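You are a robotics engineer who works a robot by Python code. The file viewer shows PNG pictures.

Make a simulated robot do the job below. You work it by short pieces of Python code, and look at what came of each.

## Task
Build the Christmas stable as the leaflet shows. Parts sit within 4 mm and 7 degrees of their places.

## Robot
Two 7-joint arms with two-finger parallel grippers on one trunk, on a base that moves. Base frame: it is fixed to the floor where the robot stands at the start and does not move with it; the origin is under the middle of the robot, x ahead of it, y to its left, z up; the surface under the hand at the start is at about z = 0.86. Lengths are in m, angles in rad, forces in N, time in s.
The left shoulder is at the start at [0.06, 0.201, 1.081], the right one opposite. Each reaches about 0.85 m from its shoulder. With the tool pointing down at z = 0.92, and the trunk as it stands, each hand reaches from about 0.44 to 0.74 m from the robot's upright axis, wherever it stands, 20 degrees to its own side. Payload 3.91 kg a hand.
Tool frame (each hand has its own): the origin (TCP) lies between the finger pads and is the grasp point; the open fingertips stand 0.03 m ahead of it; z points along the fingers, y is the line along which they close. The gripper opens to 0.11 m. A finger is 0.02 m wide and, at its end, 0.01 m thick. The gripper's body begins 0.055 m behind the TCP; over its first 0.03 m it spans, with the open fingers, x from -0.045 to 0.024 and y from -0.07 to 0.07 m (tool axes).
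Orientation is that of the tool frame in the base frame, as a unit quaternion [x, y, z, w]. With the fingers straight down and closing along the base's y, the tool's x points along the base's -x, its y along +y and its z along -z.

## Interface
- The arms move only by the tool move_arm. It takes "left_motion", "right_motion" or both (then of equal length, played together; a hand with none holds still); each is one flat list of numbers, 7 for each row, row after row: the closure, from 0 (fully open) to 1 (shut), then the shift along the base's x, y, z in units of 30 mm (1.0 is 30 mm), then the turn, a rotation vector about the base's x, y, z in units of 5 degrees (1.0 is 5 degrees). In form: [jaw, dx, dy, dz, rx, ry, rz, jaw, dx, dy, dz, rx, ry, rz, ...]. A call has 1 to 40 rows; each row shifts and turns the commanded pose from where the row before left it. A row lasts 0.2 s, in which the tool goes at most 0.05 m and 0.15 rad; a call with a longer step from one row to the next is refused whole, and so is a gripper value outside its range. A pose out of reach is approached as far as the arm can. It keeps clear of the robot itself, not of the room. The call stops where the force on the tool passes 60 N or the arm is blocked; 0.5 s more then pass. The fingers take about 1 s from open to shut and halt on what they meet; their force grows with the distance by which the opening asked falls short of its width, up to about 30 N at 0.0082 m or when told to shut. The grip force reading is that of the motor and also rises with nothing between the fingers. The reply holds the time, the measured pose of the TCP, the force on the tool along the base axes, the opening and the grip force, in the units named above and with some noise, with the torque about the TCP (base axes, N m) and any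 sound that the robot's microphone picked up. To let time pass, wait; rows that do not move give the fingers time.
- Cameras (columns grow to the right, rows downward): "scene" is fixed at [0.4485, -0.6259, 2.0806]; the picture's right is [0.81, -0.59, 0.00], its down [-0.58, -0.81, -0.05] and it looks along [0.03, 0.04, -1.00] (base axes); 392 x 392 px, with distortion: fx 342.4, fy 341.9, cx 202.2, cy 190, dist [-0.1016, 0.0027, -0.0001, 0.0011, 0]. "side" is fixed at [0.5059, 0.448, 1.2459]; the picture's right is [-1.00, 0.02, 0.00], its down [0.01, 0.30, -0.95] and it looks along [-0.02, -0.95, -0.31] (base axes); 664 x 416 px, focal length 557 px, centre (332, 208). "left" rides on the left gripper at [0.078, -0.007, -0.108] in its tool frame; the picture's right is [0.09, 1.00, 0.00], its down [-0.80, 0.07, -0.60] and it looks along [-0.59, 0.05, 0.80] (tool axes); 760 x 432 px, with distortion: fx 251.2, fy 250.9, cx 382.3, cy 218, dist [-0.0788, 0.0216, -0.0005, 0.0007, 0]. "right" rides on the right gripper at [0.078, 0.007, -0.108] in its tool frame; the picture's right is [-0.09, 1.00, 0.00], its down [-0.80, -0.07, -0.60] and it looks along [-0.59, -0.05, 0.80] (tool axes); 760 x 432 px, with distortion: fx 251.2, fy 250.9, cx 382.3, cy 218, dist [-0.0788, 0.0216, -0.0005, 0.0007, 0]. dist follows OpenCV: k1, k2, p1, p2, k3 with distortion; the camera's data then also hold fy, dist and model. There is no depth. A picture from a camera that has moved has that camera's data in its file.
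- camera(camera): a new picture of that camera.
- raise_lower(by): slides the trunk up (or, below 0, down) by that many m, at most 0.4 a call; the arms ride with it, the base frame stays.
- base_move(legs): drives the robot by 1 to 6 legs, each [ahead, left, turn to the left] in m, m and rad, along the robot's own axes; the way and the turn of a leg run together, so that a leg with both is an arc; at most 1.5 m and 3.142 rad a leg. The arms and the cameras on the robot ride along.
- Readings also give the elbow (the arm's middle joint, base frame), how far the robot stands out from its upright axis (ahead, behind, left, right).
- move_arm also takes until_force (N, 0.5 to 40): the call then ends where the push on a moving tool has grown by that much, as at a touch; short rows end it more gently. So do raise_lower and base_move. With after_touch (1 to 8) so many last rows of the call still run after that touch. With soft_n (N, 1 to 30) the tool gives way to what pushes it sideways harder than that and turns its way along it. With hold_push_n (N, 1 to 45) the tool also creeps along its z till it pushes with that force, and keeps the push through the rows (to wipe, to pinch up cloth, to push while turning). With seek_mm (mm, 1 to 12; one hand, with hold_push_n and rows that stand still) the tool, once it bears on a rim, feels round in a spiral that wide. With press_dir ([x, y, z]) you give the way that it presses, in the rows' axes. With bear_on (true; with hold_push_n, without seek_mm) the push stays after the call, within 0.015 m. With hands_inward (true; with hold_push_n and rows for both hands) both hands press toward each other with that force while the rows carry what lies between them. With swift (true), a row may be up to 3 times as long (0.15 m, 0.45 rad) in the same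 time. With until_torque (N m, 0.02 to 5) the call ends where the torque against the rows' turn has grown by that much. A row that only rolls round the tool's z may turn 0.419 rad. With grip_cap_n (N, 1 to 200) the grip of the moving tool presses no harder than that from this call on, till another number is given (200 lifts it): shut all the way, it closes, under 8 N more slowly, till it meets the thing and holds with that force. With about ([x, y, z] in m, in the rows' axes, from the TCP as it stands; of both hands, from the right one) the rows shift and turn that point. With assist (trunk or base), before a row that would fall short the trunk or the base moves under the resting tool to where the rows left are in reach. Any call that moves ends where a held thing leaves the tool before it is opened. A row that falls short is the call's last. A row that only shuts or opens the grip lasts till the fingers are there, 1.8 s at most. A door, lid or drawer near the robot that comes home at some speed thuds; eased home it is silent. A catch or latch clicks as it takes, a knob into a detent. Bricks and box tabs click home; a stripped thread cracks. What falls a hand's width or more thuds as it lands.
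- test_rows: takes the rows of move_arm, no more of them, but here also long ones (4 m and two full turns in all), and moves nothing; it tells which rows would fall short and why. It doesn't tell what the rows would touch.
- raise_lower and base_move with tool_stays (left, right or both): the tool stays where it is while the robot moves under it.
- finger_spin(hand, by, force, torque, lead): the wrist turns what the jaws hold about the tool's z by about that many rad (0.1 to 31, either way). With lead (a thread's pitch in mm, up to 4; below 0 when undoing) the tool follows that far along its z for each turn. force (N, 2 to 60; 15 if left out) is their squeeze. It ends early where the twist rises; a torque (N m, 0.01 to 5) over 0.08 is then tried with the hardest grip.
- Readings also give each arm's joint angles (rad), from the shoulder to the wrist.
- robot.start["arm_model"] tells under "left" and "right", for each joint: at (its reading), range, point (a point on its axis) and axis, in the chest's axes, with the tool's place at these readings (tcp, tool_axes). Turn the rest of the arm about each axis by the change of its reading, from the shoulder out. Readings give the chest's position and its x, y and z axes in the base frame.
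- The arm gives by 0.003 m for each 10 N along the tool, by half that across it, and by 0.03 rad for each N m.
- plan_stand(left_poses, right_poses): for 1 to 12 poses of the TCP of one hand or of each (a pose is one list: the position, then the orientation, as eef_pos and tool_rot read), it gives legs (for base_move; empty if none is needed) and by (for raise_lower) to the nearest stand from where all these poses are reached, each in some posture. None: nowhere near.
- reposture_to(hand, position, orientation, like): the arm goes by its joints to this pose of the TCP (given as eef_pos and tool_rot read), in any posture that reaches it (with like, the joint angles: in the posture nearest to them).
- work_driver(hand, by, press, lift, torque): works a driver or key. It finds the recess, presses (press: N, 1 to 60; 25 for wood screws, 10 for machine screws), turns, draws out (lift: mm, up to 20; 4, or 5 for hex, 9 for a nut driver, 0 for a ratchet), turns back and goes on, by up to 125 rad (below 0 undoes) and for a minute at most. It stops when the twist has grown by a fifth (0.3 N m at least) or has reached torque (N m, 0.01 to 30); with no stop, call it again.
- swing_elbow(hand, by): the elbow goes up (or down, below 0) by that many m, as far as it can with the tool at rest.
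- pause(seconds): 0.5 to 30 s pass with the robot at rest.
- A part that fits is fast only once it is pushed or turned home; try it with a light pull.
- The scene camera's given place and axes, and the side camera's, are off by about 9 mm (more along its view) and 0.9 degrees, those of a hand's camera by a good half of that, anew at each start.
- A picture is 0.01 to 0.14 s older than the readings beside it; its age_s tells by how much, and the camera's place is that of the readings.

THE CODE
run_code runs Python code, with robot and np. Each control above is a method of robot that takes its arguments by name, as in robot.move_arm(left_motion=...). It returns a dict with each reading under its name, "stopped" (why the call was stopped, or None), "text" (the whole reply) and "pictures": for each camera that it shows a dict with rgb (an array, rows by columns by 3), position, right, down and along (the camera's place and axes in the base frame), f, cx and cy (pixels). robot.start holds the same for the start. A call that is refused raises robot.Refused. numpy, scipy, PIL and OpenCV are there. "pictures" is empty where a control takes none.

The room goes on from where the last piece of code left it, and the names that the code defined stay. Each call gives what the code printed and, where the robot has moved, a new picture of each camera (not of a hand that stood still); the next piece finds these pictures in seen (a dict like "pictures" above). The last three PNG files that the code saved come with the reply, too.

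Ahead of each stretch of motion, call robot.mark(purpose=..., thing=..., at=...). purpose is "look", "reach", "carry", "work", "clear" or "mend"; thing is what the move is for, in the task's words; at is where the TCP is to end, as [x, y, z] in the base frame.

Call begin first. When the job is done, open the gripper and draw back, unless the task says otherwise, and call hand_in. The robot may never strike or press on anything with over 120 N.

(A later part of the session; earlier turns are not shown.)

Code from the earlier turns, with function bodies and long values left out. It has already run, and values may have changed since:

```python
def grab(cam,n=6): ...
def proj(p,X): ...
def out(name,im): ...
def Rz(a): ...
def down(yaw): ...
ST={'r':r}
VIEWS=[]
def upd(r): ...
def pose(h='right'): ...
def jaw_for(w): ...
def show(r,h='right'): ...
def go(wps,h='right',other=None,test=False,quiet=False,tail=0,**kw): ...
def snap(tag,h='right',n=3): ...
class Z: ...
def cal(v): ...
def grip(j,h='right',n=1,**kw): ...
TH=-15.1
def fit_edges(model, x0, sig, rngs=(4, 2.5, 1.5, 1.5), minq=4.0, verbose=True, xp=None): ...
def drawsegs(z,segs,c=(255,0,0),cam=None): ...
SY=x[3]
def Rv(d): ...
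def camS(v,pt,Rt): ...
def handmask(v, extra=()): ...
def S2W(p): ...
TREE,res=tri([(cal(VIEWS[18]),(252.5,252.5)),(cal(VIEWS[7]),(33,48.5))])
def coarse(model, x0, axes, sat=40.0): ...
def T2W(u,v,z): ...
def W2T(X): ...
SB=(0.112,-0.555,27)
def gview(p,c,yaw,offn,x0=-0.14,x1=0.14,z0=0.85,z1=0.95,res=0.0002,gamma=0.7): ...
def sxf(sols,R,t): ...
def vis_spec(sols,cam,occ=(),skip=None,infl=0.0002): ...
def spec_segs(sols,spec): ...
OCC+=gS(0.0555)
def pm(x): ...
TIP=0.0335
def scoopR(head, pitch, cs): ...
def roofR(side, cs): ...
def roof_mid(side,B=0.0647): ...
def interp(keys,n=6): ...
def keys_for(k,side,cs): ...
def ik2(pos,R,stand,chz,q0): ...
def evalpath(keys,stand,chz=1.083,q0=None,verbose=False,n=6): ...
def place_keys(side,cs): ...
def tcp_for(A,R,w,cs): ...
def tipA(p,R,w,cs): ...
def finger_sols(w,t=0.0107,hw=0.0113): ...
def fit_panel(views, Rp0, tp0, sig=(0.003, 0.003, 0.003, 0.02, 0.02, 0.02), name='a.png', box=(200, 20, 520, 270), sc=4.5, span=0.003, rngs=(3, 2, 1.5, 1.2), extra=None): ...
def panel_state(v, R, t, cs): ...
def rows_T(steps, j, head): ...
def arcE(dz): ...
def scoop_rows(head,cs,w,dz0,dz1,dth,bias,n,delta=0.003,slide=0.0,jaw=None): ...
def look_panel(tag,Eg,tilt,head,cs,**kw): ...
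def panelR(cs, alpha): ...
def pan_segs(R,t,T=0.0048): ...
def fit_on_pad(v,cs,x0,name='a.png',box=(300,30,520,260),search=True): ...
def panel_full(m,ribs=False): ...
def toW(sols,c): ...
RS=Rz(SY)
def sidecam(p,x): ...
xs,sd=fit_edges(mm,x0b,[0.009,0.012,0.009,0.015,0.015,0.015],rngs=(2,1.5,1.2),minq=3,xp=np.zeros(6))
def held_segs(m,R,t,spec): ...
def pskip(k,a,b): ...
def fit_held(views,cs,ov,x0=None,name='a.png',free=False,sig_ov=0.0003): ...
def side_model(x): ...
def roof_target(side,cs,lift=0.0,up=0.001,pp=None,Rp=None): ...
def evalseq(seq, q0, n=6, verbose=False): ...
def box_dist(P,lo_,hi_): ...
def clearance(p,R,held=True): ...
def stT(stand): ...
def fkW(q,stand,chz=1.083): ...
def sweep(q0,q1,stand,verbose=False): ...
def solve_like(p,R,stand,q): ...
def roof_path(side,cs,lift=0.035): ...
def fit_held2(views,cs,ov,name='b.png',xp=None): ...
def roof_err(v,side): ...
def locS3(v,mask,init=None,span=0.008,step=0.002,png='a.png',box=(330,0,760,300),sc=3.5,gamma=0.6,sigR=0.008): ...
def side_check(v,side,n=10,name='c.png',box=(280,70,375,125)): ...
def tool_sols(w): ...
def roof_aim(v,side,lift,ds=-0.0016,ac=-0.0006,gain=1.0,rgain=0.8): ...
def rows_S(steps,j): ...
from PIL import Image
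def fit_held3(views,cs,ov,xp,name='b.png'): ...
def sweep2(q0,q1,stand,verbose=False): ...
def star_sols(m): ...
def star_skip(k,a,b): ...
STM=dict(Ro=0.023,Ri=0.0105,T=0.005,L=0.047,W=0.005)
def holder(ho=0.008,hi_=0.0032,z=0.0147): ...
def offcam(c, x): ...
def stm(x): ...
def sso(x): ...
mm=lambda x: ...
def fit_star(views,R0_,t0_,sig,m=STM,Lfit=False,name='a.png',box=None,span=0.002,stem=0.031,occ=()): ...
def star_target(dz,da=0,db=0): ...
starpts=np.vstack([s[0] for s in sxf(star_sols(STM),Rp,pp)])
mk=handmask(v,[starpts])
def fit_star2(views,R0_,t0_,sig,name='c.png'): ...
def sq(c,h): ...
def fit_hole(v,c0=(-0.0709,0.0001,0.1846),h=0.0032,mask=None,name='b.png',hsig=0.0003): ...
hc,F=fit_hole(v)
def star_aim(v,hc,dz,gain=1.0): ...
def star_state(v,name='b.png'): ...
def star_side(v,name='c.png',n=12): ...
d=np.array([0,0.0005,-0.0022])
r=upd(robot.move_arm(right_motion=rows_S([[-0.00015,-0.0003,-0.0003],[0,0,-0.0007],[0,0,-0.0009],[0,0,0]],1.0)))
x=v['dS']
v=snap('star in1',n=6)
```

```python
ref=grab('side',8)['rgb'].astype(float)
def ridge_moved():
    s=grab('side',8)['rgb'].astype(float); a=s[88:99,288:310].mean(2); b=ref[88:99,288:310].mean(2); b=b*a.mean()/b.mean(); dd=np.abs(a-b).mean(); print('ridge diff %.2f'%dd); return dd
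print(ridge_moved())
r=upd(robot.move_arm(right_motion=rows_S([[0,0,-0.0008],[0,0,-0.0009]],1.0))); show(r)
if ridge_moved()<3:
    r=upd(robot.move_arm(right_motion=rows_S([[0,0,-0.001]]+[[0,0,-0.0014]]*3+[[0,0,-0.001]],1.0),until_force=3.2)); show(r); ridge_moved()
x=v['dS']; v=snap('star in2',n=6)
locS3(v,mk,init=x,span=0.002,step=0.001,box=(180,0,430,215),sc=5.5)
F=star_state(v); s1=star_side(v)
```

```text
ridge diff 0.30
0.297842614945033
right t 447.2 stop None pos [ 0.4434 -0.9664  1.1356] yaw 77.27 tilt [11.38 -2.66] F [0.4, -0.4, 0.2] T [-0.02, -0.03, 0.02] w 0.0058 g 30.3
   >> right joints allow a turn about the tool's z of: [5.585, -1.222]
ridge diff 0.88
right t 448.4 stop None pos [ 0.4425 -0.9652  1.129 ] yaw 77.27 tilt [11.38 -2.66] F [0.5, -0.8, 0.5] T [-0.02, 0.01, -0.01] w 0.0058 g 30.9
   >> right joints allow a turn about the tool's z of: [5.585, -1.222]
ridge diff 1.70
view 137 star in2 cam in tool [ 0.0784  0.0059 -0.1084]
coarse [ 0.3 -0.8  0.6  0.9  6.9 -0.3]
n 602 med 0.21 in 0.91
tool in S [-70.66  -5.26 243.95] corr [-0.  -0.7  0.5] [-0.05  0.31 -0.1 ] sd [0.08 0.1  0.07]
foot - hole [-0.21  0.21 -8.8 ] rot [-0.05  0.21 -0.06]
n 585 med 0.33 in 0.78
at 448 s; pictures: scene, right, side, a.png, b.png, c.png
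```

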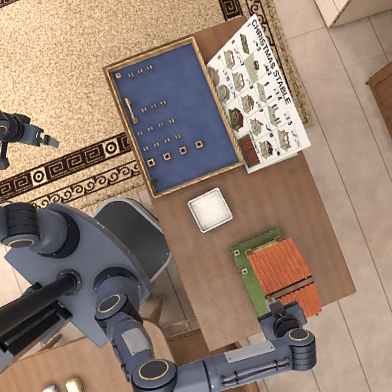

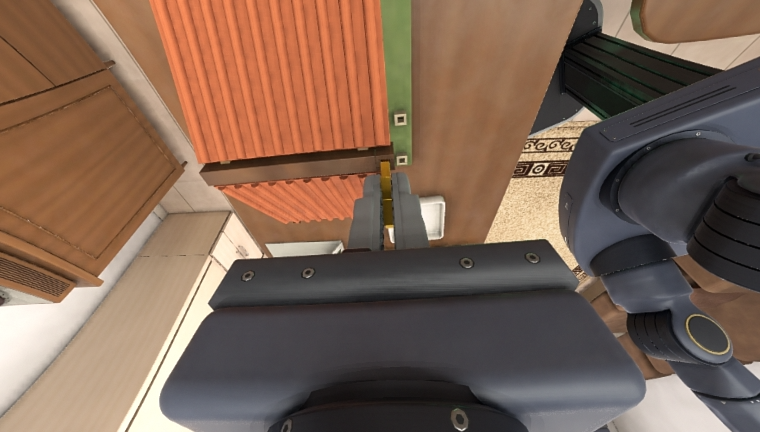

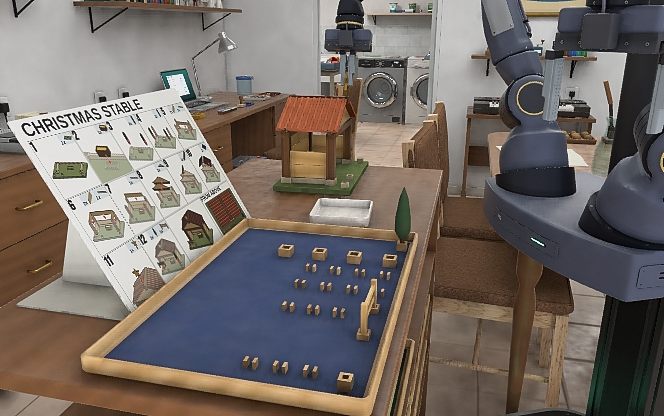

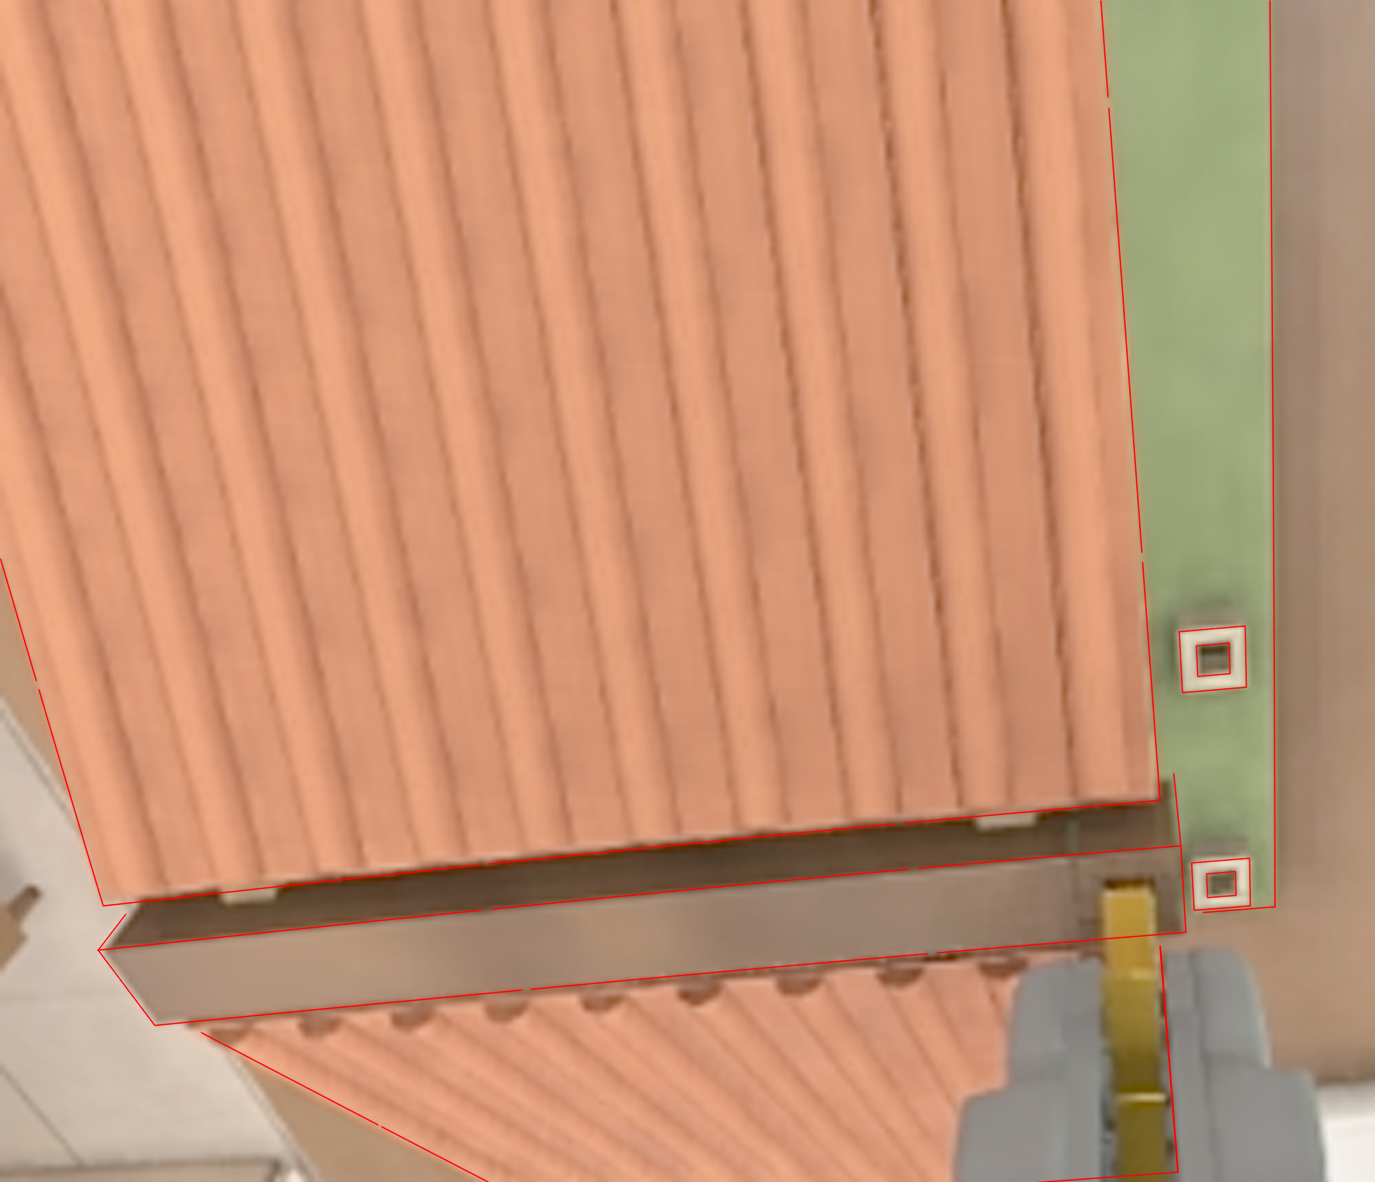

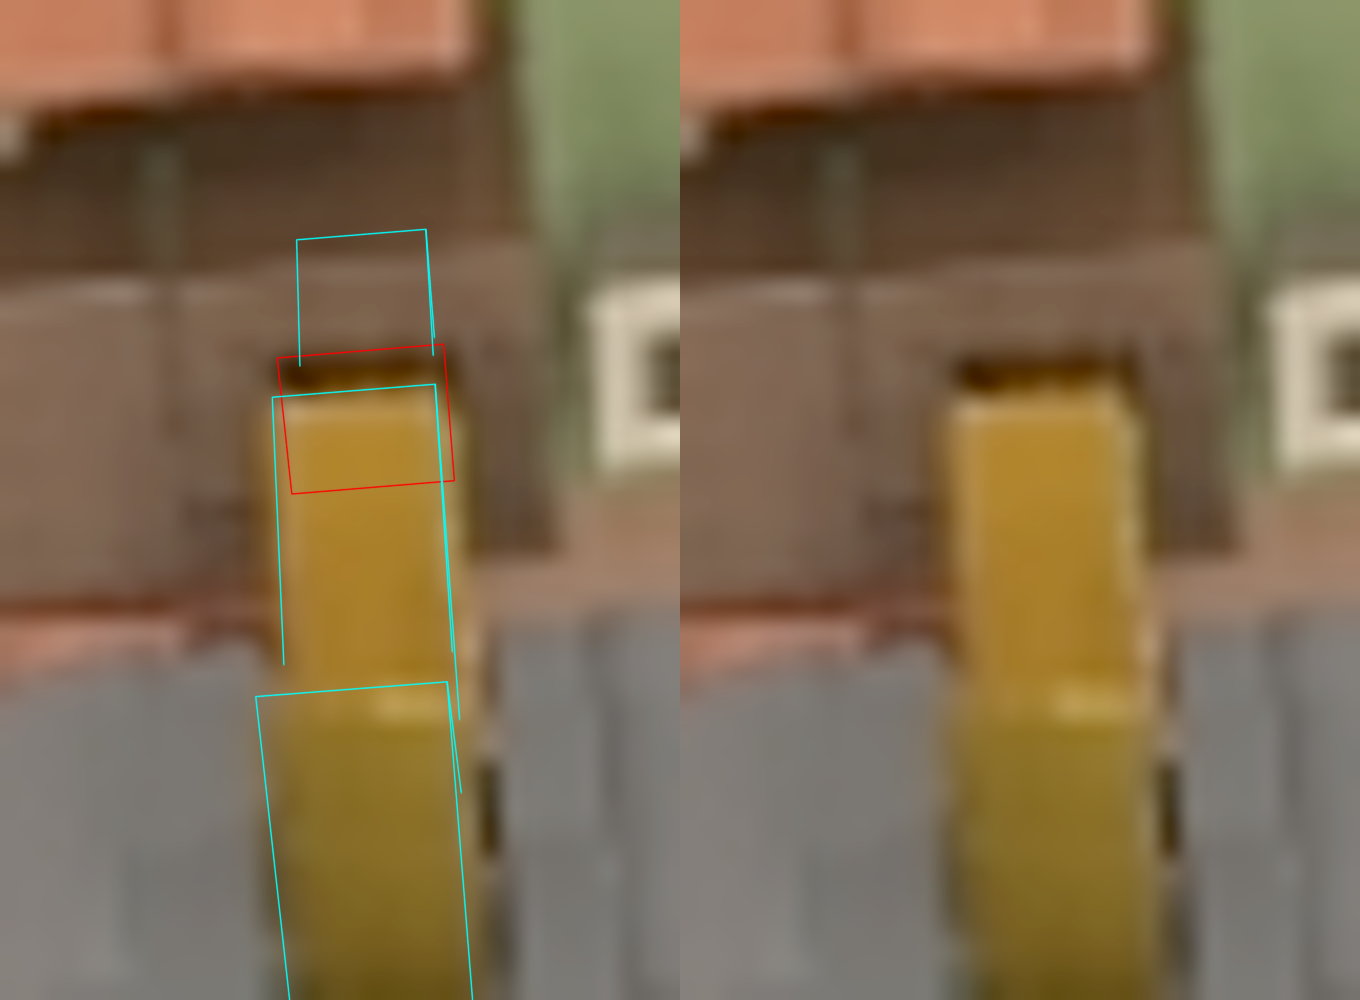

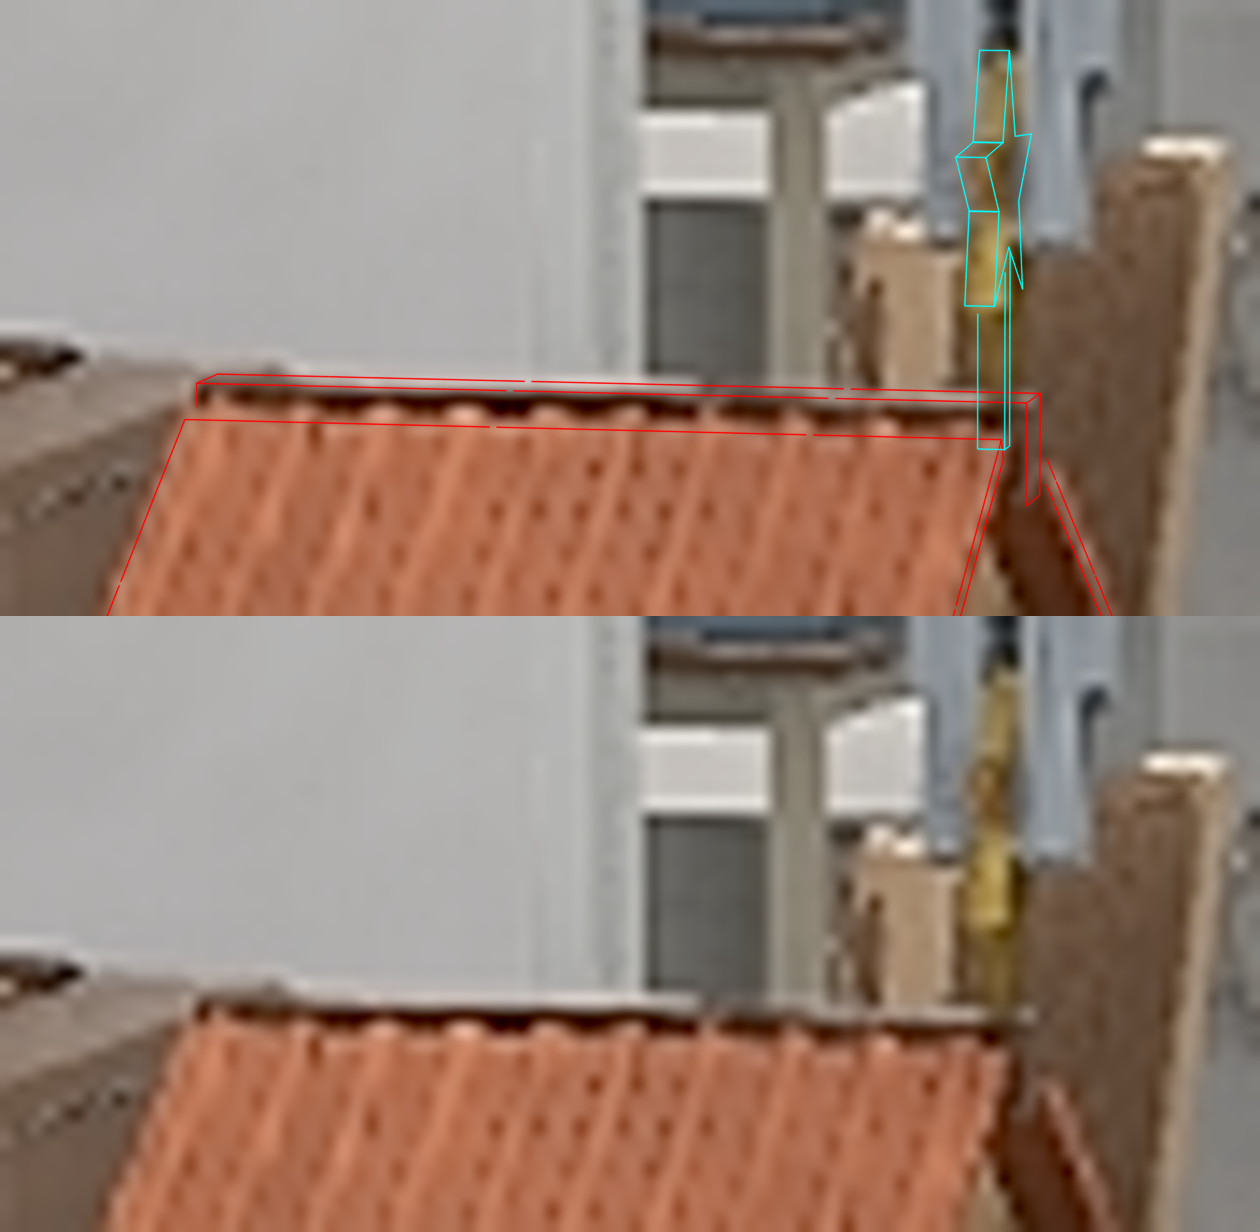

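```python
p,R=pose()
robot.mark(purpose='clear',thing='star',at=[float(x) for x in p+[0,0,0.055]])
r=grip(jaw_for(0.016))
x=v['dS']; v=snap('star released',n=6)
mk2=handmask(v,[starpts,starpts+R.T@np.array([0,0,-0.008])])
locS3(v,mk2,init=x,span=0.002,step=0.001,png=None)
def star_drop(v,name='b.png'):
    cm=camS(v,*v['S']); 
    def so(x):
        Rr=Rv([x[1],x[2],0])@Rz(90); f=hc+np.array([0,0,x[0]]); piv=hc+[0,0,x[0]/2]; m=dict(STM)
        return sxf(star_sols(m),Rr,piv+Rr@np.array([0,0,STM['L']+x[0]/2]))
    sk=lambda k,a,b: k==5 or star_skip(k,a,b)
    sp=vis_spec(so([-0.012,0,0]),cm['position'],skip=sk); mm=lambda x:[(cm,spec_segs(so(x),sp),handmask(v))]
    x=coarse(mm,[-0.012,0,0],[(0,np.arange(-0.009,0.0041,0.0005)),(2,np.arange(-0.06,0.061,0.01))])
    x,sd=fit_edges(mm,x,[0.003,0.02,0.03],rngs=(1.5,1.2),minq=3); print('foot depth %.2f tilt'%(x[0]*1000),np.round(np.degrees(x[1:]),2),np.round(sd*[1000,57,57],2))
    u=proj(cm,hc).astype(int); bx=(u[0]-25,u[1]-20,u[0]+25,u[1]+75)
    out(name,np.hstack([drawsegs(Z(cm,bx,12,gamma=0.7),mm(x)[0][1],(0,255,255)).im,Z(cm,bx,12,gamma=0.7).im])); return x,so(x)
xd,STAR=star_drop(v); s1=star_side(v)
```

```text
right t 449.3 stop None pos [ 0.4424 -0.9653  1.1285] yaw 77.27 tilt [11.38 -2.66] F [-0.06, -0.27, 0.14] T [0.0, 0.01, -0.02] w 0.0157 g 0.1
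   >> right joints allow a turn about the tool's z of: [5.585, -1.222]
view 138 star released cam in tool [ 0.0783  0.0059 -0.1084]
coarse [-0.4 -0.7  0.8 -0.9  5.5 -1.8]
n 581 med 0.21 in 0.93
tool in S [-70.92  -5.39 243.43] corr [-0.2 -0.8  0.5] [-0.02  0.32 -0.  ] sd [0.08 0.11 0.07]
n 96 med 0.37 in 0.83
foot depth -14.81 tilt [-0.12  0.39] [0.34 0.33 0.07]
n 574 med 0.32 in 0.79
at 449 s; pictures: scene, right, side, b.png, c.png
```

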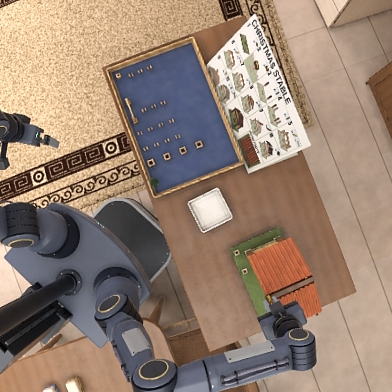

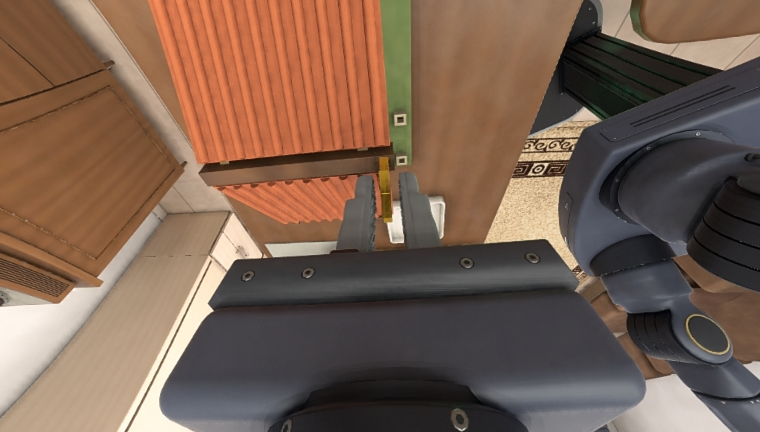

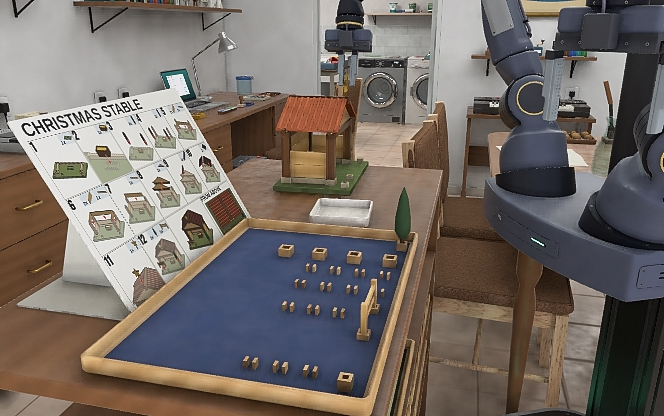

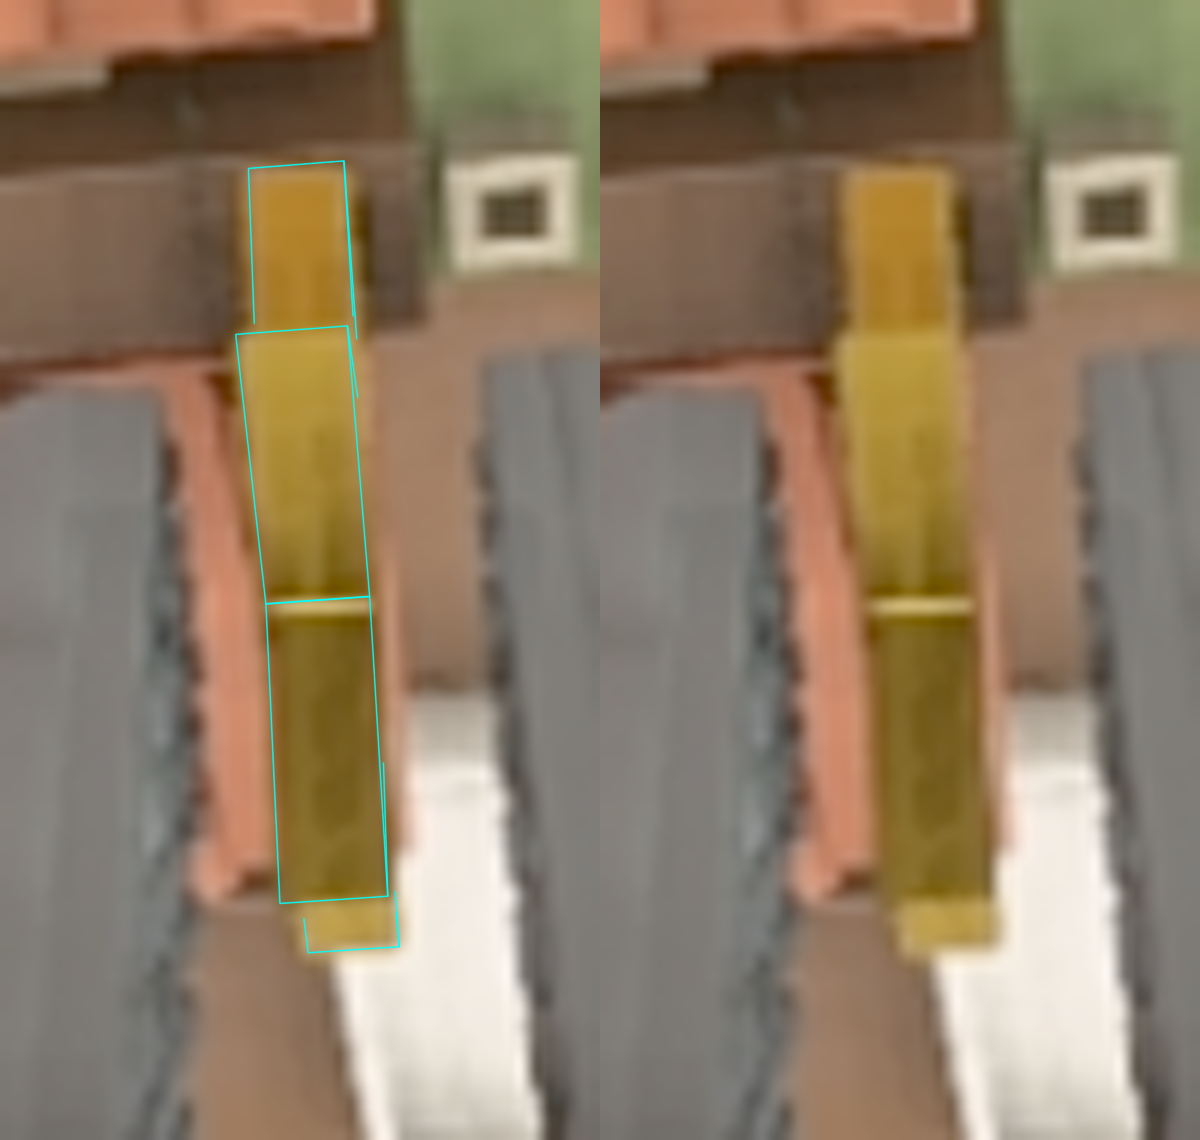

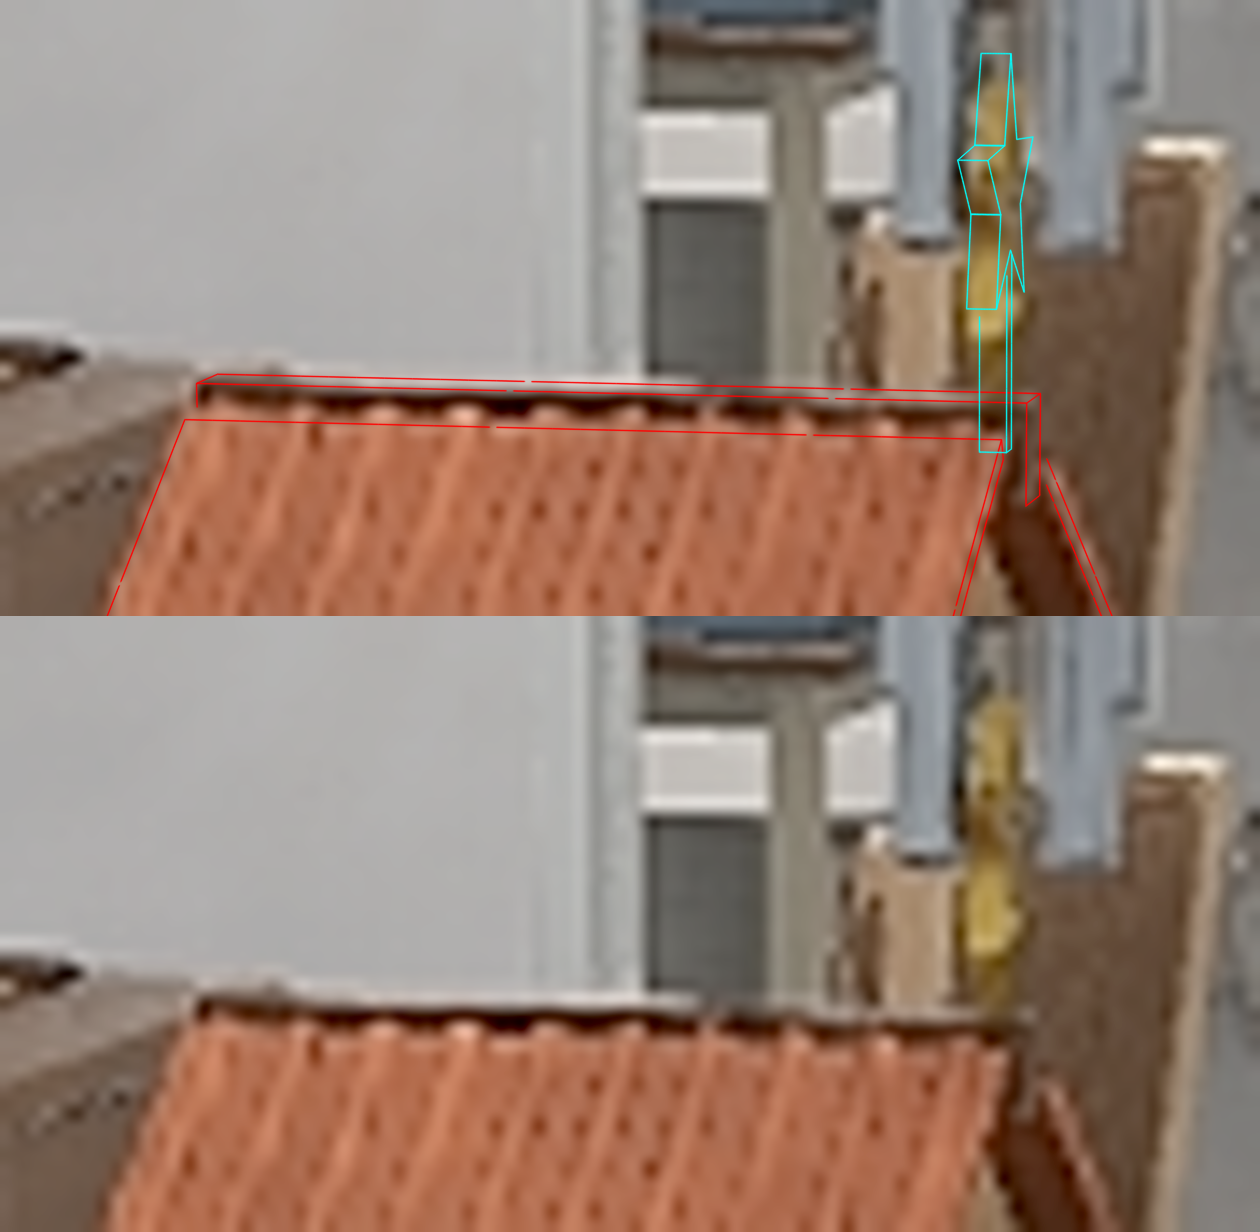

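```python
print(TREE if not callable(TREE) else '')
ims=[]
for i in (18,28,109,120,131):
    c=cal(VIEWS[i]); u=proj(c,np.array([T2W(0.476,-0.356,z) for z in (0.86,0.98)])); print(i,np.round(W2T(c['position']),3),np.round(u))
s=grab('side',12); s.pop('all'); s1=sidecam(s,xs)
ims=[gview(s1,(0.476,-0.356),0,0,-0.03,0.03,0.85,0.995,res=0.00016)]
for i,yaw in ((18,135),(28,90),(109,90)):
    ims.append(gview(cal(VIEWS[i]),(0.476,-0.356),yaw,0,-0.03,0.03,0.85,0.995,res=0.00016))
out('a.png',np.hstack(ims))
l=grab('left',8); Image.fromarray(l['rgb'][20:100,70:200]).resize((1300,800),Image.BICUBIC).save('b.png')
near=[(i,q['tag']) for i,q in enumerate(VIEWS) if q.get('hand')=='right' and (lambda u:np.isfinite(u).all() and 0<u[0]<760 and 0<u[1]<240)(proj(q,T2W(0.476,-0.356,0.88))) and np.linalg.norm(q['position']-T2W(0.476,-0.356,0.88))<0.33]; print(near)
```

```text
[ 0.3688 -0.4684  0.9797]
18 [ 0.612 -0.205  1.145] [[289. 190.]
 [251. 254.]]
28 [ 0.544 -0.372  1.148] [[455.  54.]
 [503.  64.]]
109 [ 0.409 -0.373  1.163] [[721.  37.]
 [629.  59.]]
120 [ 0.503 -0.328  1.172] [[ -953.  -132.]
 [-3772.  -882.]]
131 [ 0.68  -0.63   1.268] [[493. 151.]
 [517. 193.]]
[(18, 'above post3'), (19, 'post3 gripped'), (23, 'above post1'), (24, 'post1 gripped'), (28, 'above post2'), (29, 'post2 gripped'), (33, 'above s1'), (34, 'at s1'), (35, 's1 gripped'), (109, 'P2 carried')]
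at 449 s; pictures: a.png, b.png
```

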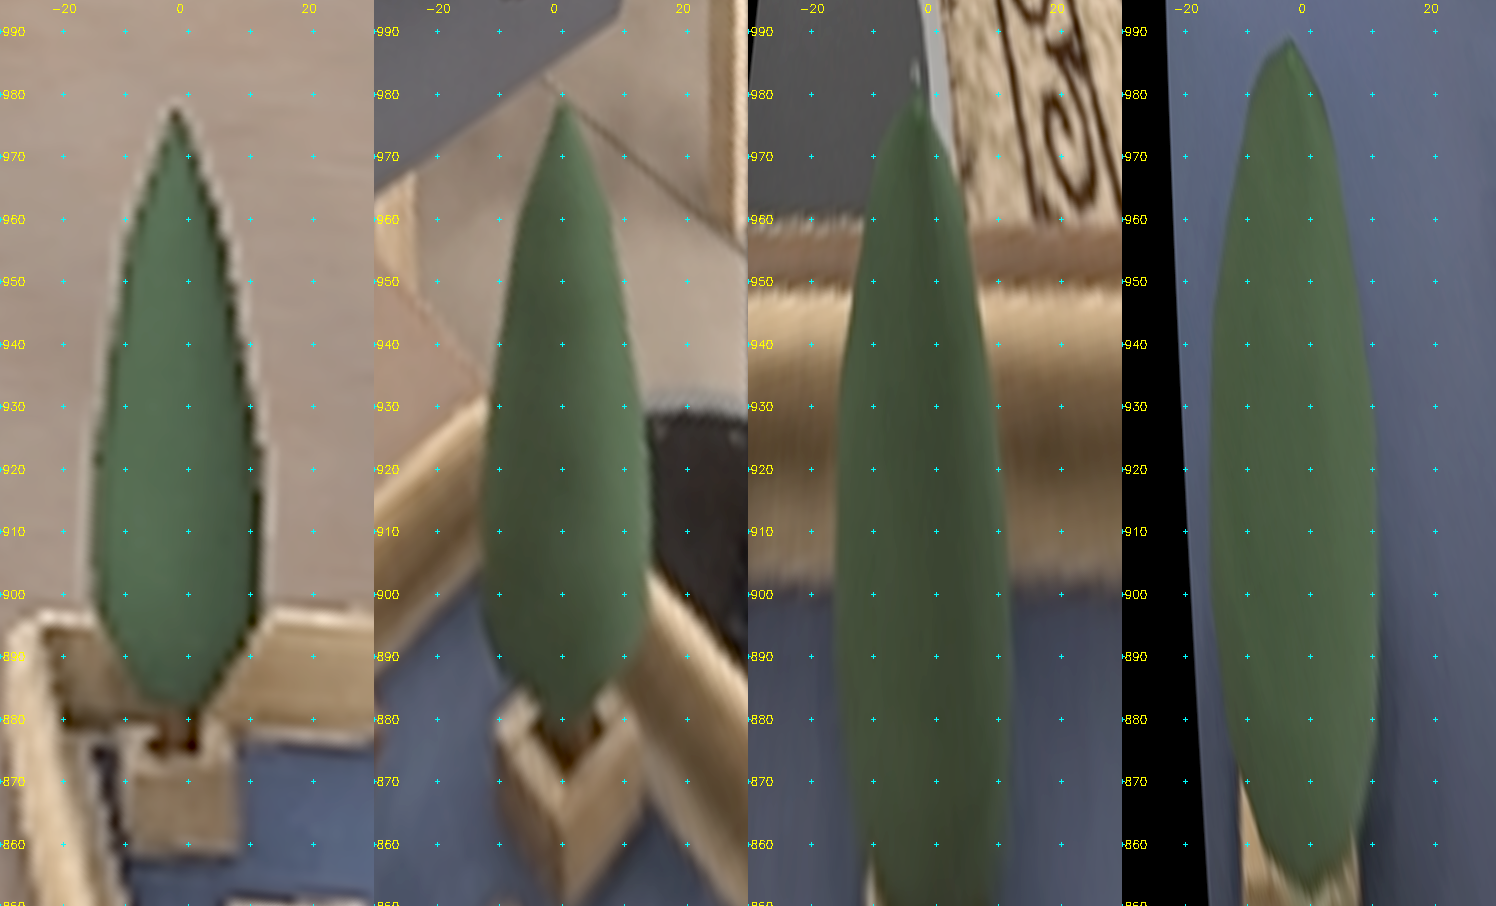

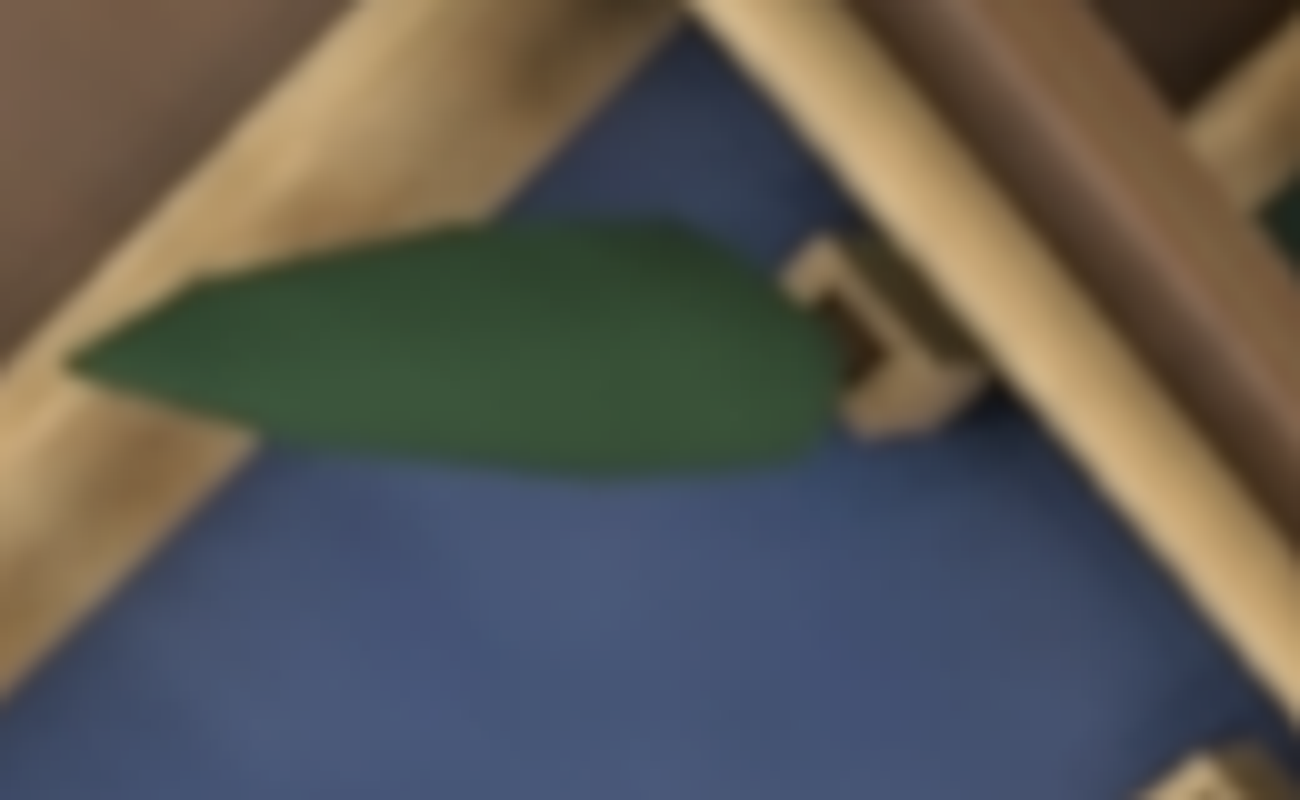

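```python
OCC.extend(STAR)
def pitchR(hd,pitch): return down(hd)@Rv([0,-np.radians(90-pitch),0])
PITCH=57
p,R=pose(); q0=ST['r']['right_joint angles']
Rg=pitchR(TH+90,PITCH); tc=T2W(0.4755,-0.356,0.909); gt=tc-Rg[:,2]*(TIP-0.012)
Rpl=pitchR(SY,PITCH); Wp=S2W(np.array([-0.089,-0.1252,-0.015+0.909-0.8613]))-Rpl[:,2]*(TIP-0.012)
hv=gt-Rg[:,2]*0.07
w=[(p+[0,0,0.05],None,jaw_for(0.022)),(T2W(0.53,-0.58,1.13),None,jaw_for(0.05)),(hv,Rg,jaw_for(0.055)),(gt,Rg,None)]
t=go(w,test=True,blend=0.04)
w2=w+[(gt+[0,0,0.05],Rg,None),(T2W(0.545,-0.66,1.0),pitchR(TH+45,PITCH),None),(Wp-RS[:,0]*0.05+[0,0,0.04],Rpl,None),(Wp,Rpl,None)]
t=go(w2,test=True,blend=0.04,step=0.05,rstep=0.15)
e,m,d,Q=evalseq([(SB,[(x[0],x[1] if x[1] is not None else R) for x in w2])],q0,n=6); print(round(e,4),np.round(m,2),round(d,2)); print(np.round(Q[5::6],2))
print(W2T(Wp),W2T(gt))
```

```text
18 rows: every row is in reach
28 rows: every row is in reach
0.0 [1.61 1.32 1.85 0.23 1.68 0.4  1.17] 0.18
[[ 0.36  0.2  -0.29  1.2  -0.02  1.58 -1.8 ]
 [ 0.05 -0.05  0.04  1.82 -0.17  1.29 -1.12]
 [-0.1   0.29  0.21  2.16 -0.03  0.45 -0.83]
 [-0.19  0.6   0.16  2.14 -0.04  0.12 -0.79]
 [-0.25  0.52  0.15  2.11 -0.03  0.22 -0.75]
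 [ 0.17 -0.06 -0.1   2.43  0.23  0.27 -1.02]
 [ 0.46  0.03 -0.69  2.13  0.85  0.42 -1.63]
 [ 0.63  0.28 -0.6   1.94  1.15  0.44 -1.76]]
[ 0.6539 -0.9386  0.9364] [ 0.4755 -0.3677  0.927 ]
at 449 s; pictures: scene, side
```

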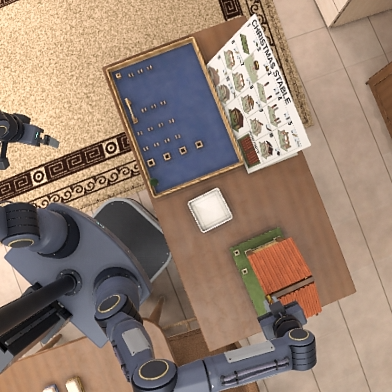

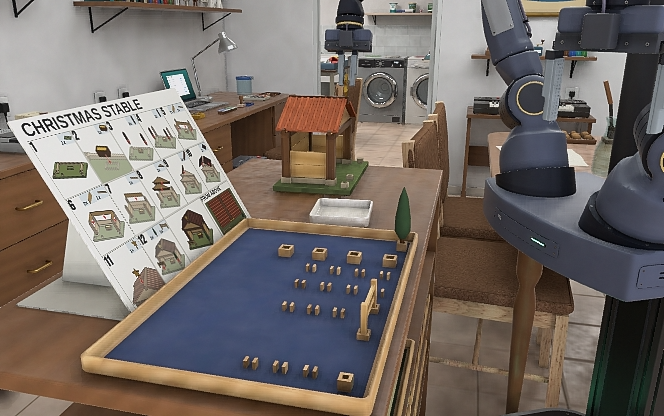

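```python
robot.mark(purpose='reach',thing='tree',at=[float(x) for x in gt])
hv=gt-Rg[:,2]*0.05
r=go([(p+[0,0,0.052],None,jaw_for(0.022)),(T2W(0.53,-0.58,1.14),None,jaw_for(0.05)),(gt-Rg[:,2]*0.10,Rg,jaw_for(0.055)),(hv,Rg,None)],blend=0.02,step=0.04); print(np.round(r['right_joint angles'],2))
v=snap('before tree',n=6)
Image.fromarray(v['rgb'][90:270,320:450]).resize((910,1260),Image.BICUBIC).save('a.png')
s=grab('side',8); Image.fromarray(s['rgb'][55:200,260:400]).resize((1120,1160),Image.BICUBIC).save('b.png')
```

```text
right t 453.9 stop None pos [ 0.3572 -0.5063  0.97  ] yaw 74.72 tilt [31.55 -8.79] F [0.2, -0.5, -0.4] T [-0.01, 0.02, 0.0] w 0.0546 g 0.1
   >> right joints allow a turn about the tool's z of: [4.887, -3.316]
[-0.19  0.47  0.16  2.17  0.04  0.21 -0.86]
view 139 before tree cam in tool [ 0.0798  0.0059 -0.1089]
at 454 s; pictures: scene, right, side, a.png, b.png
```

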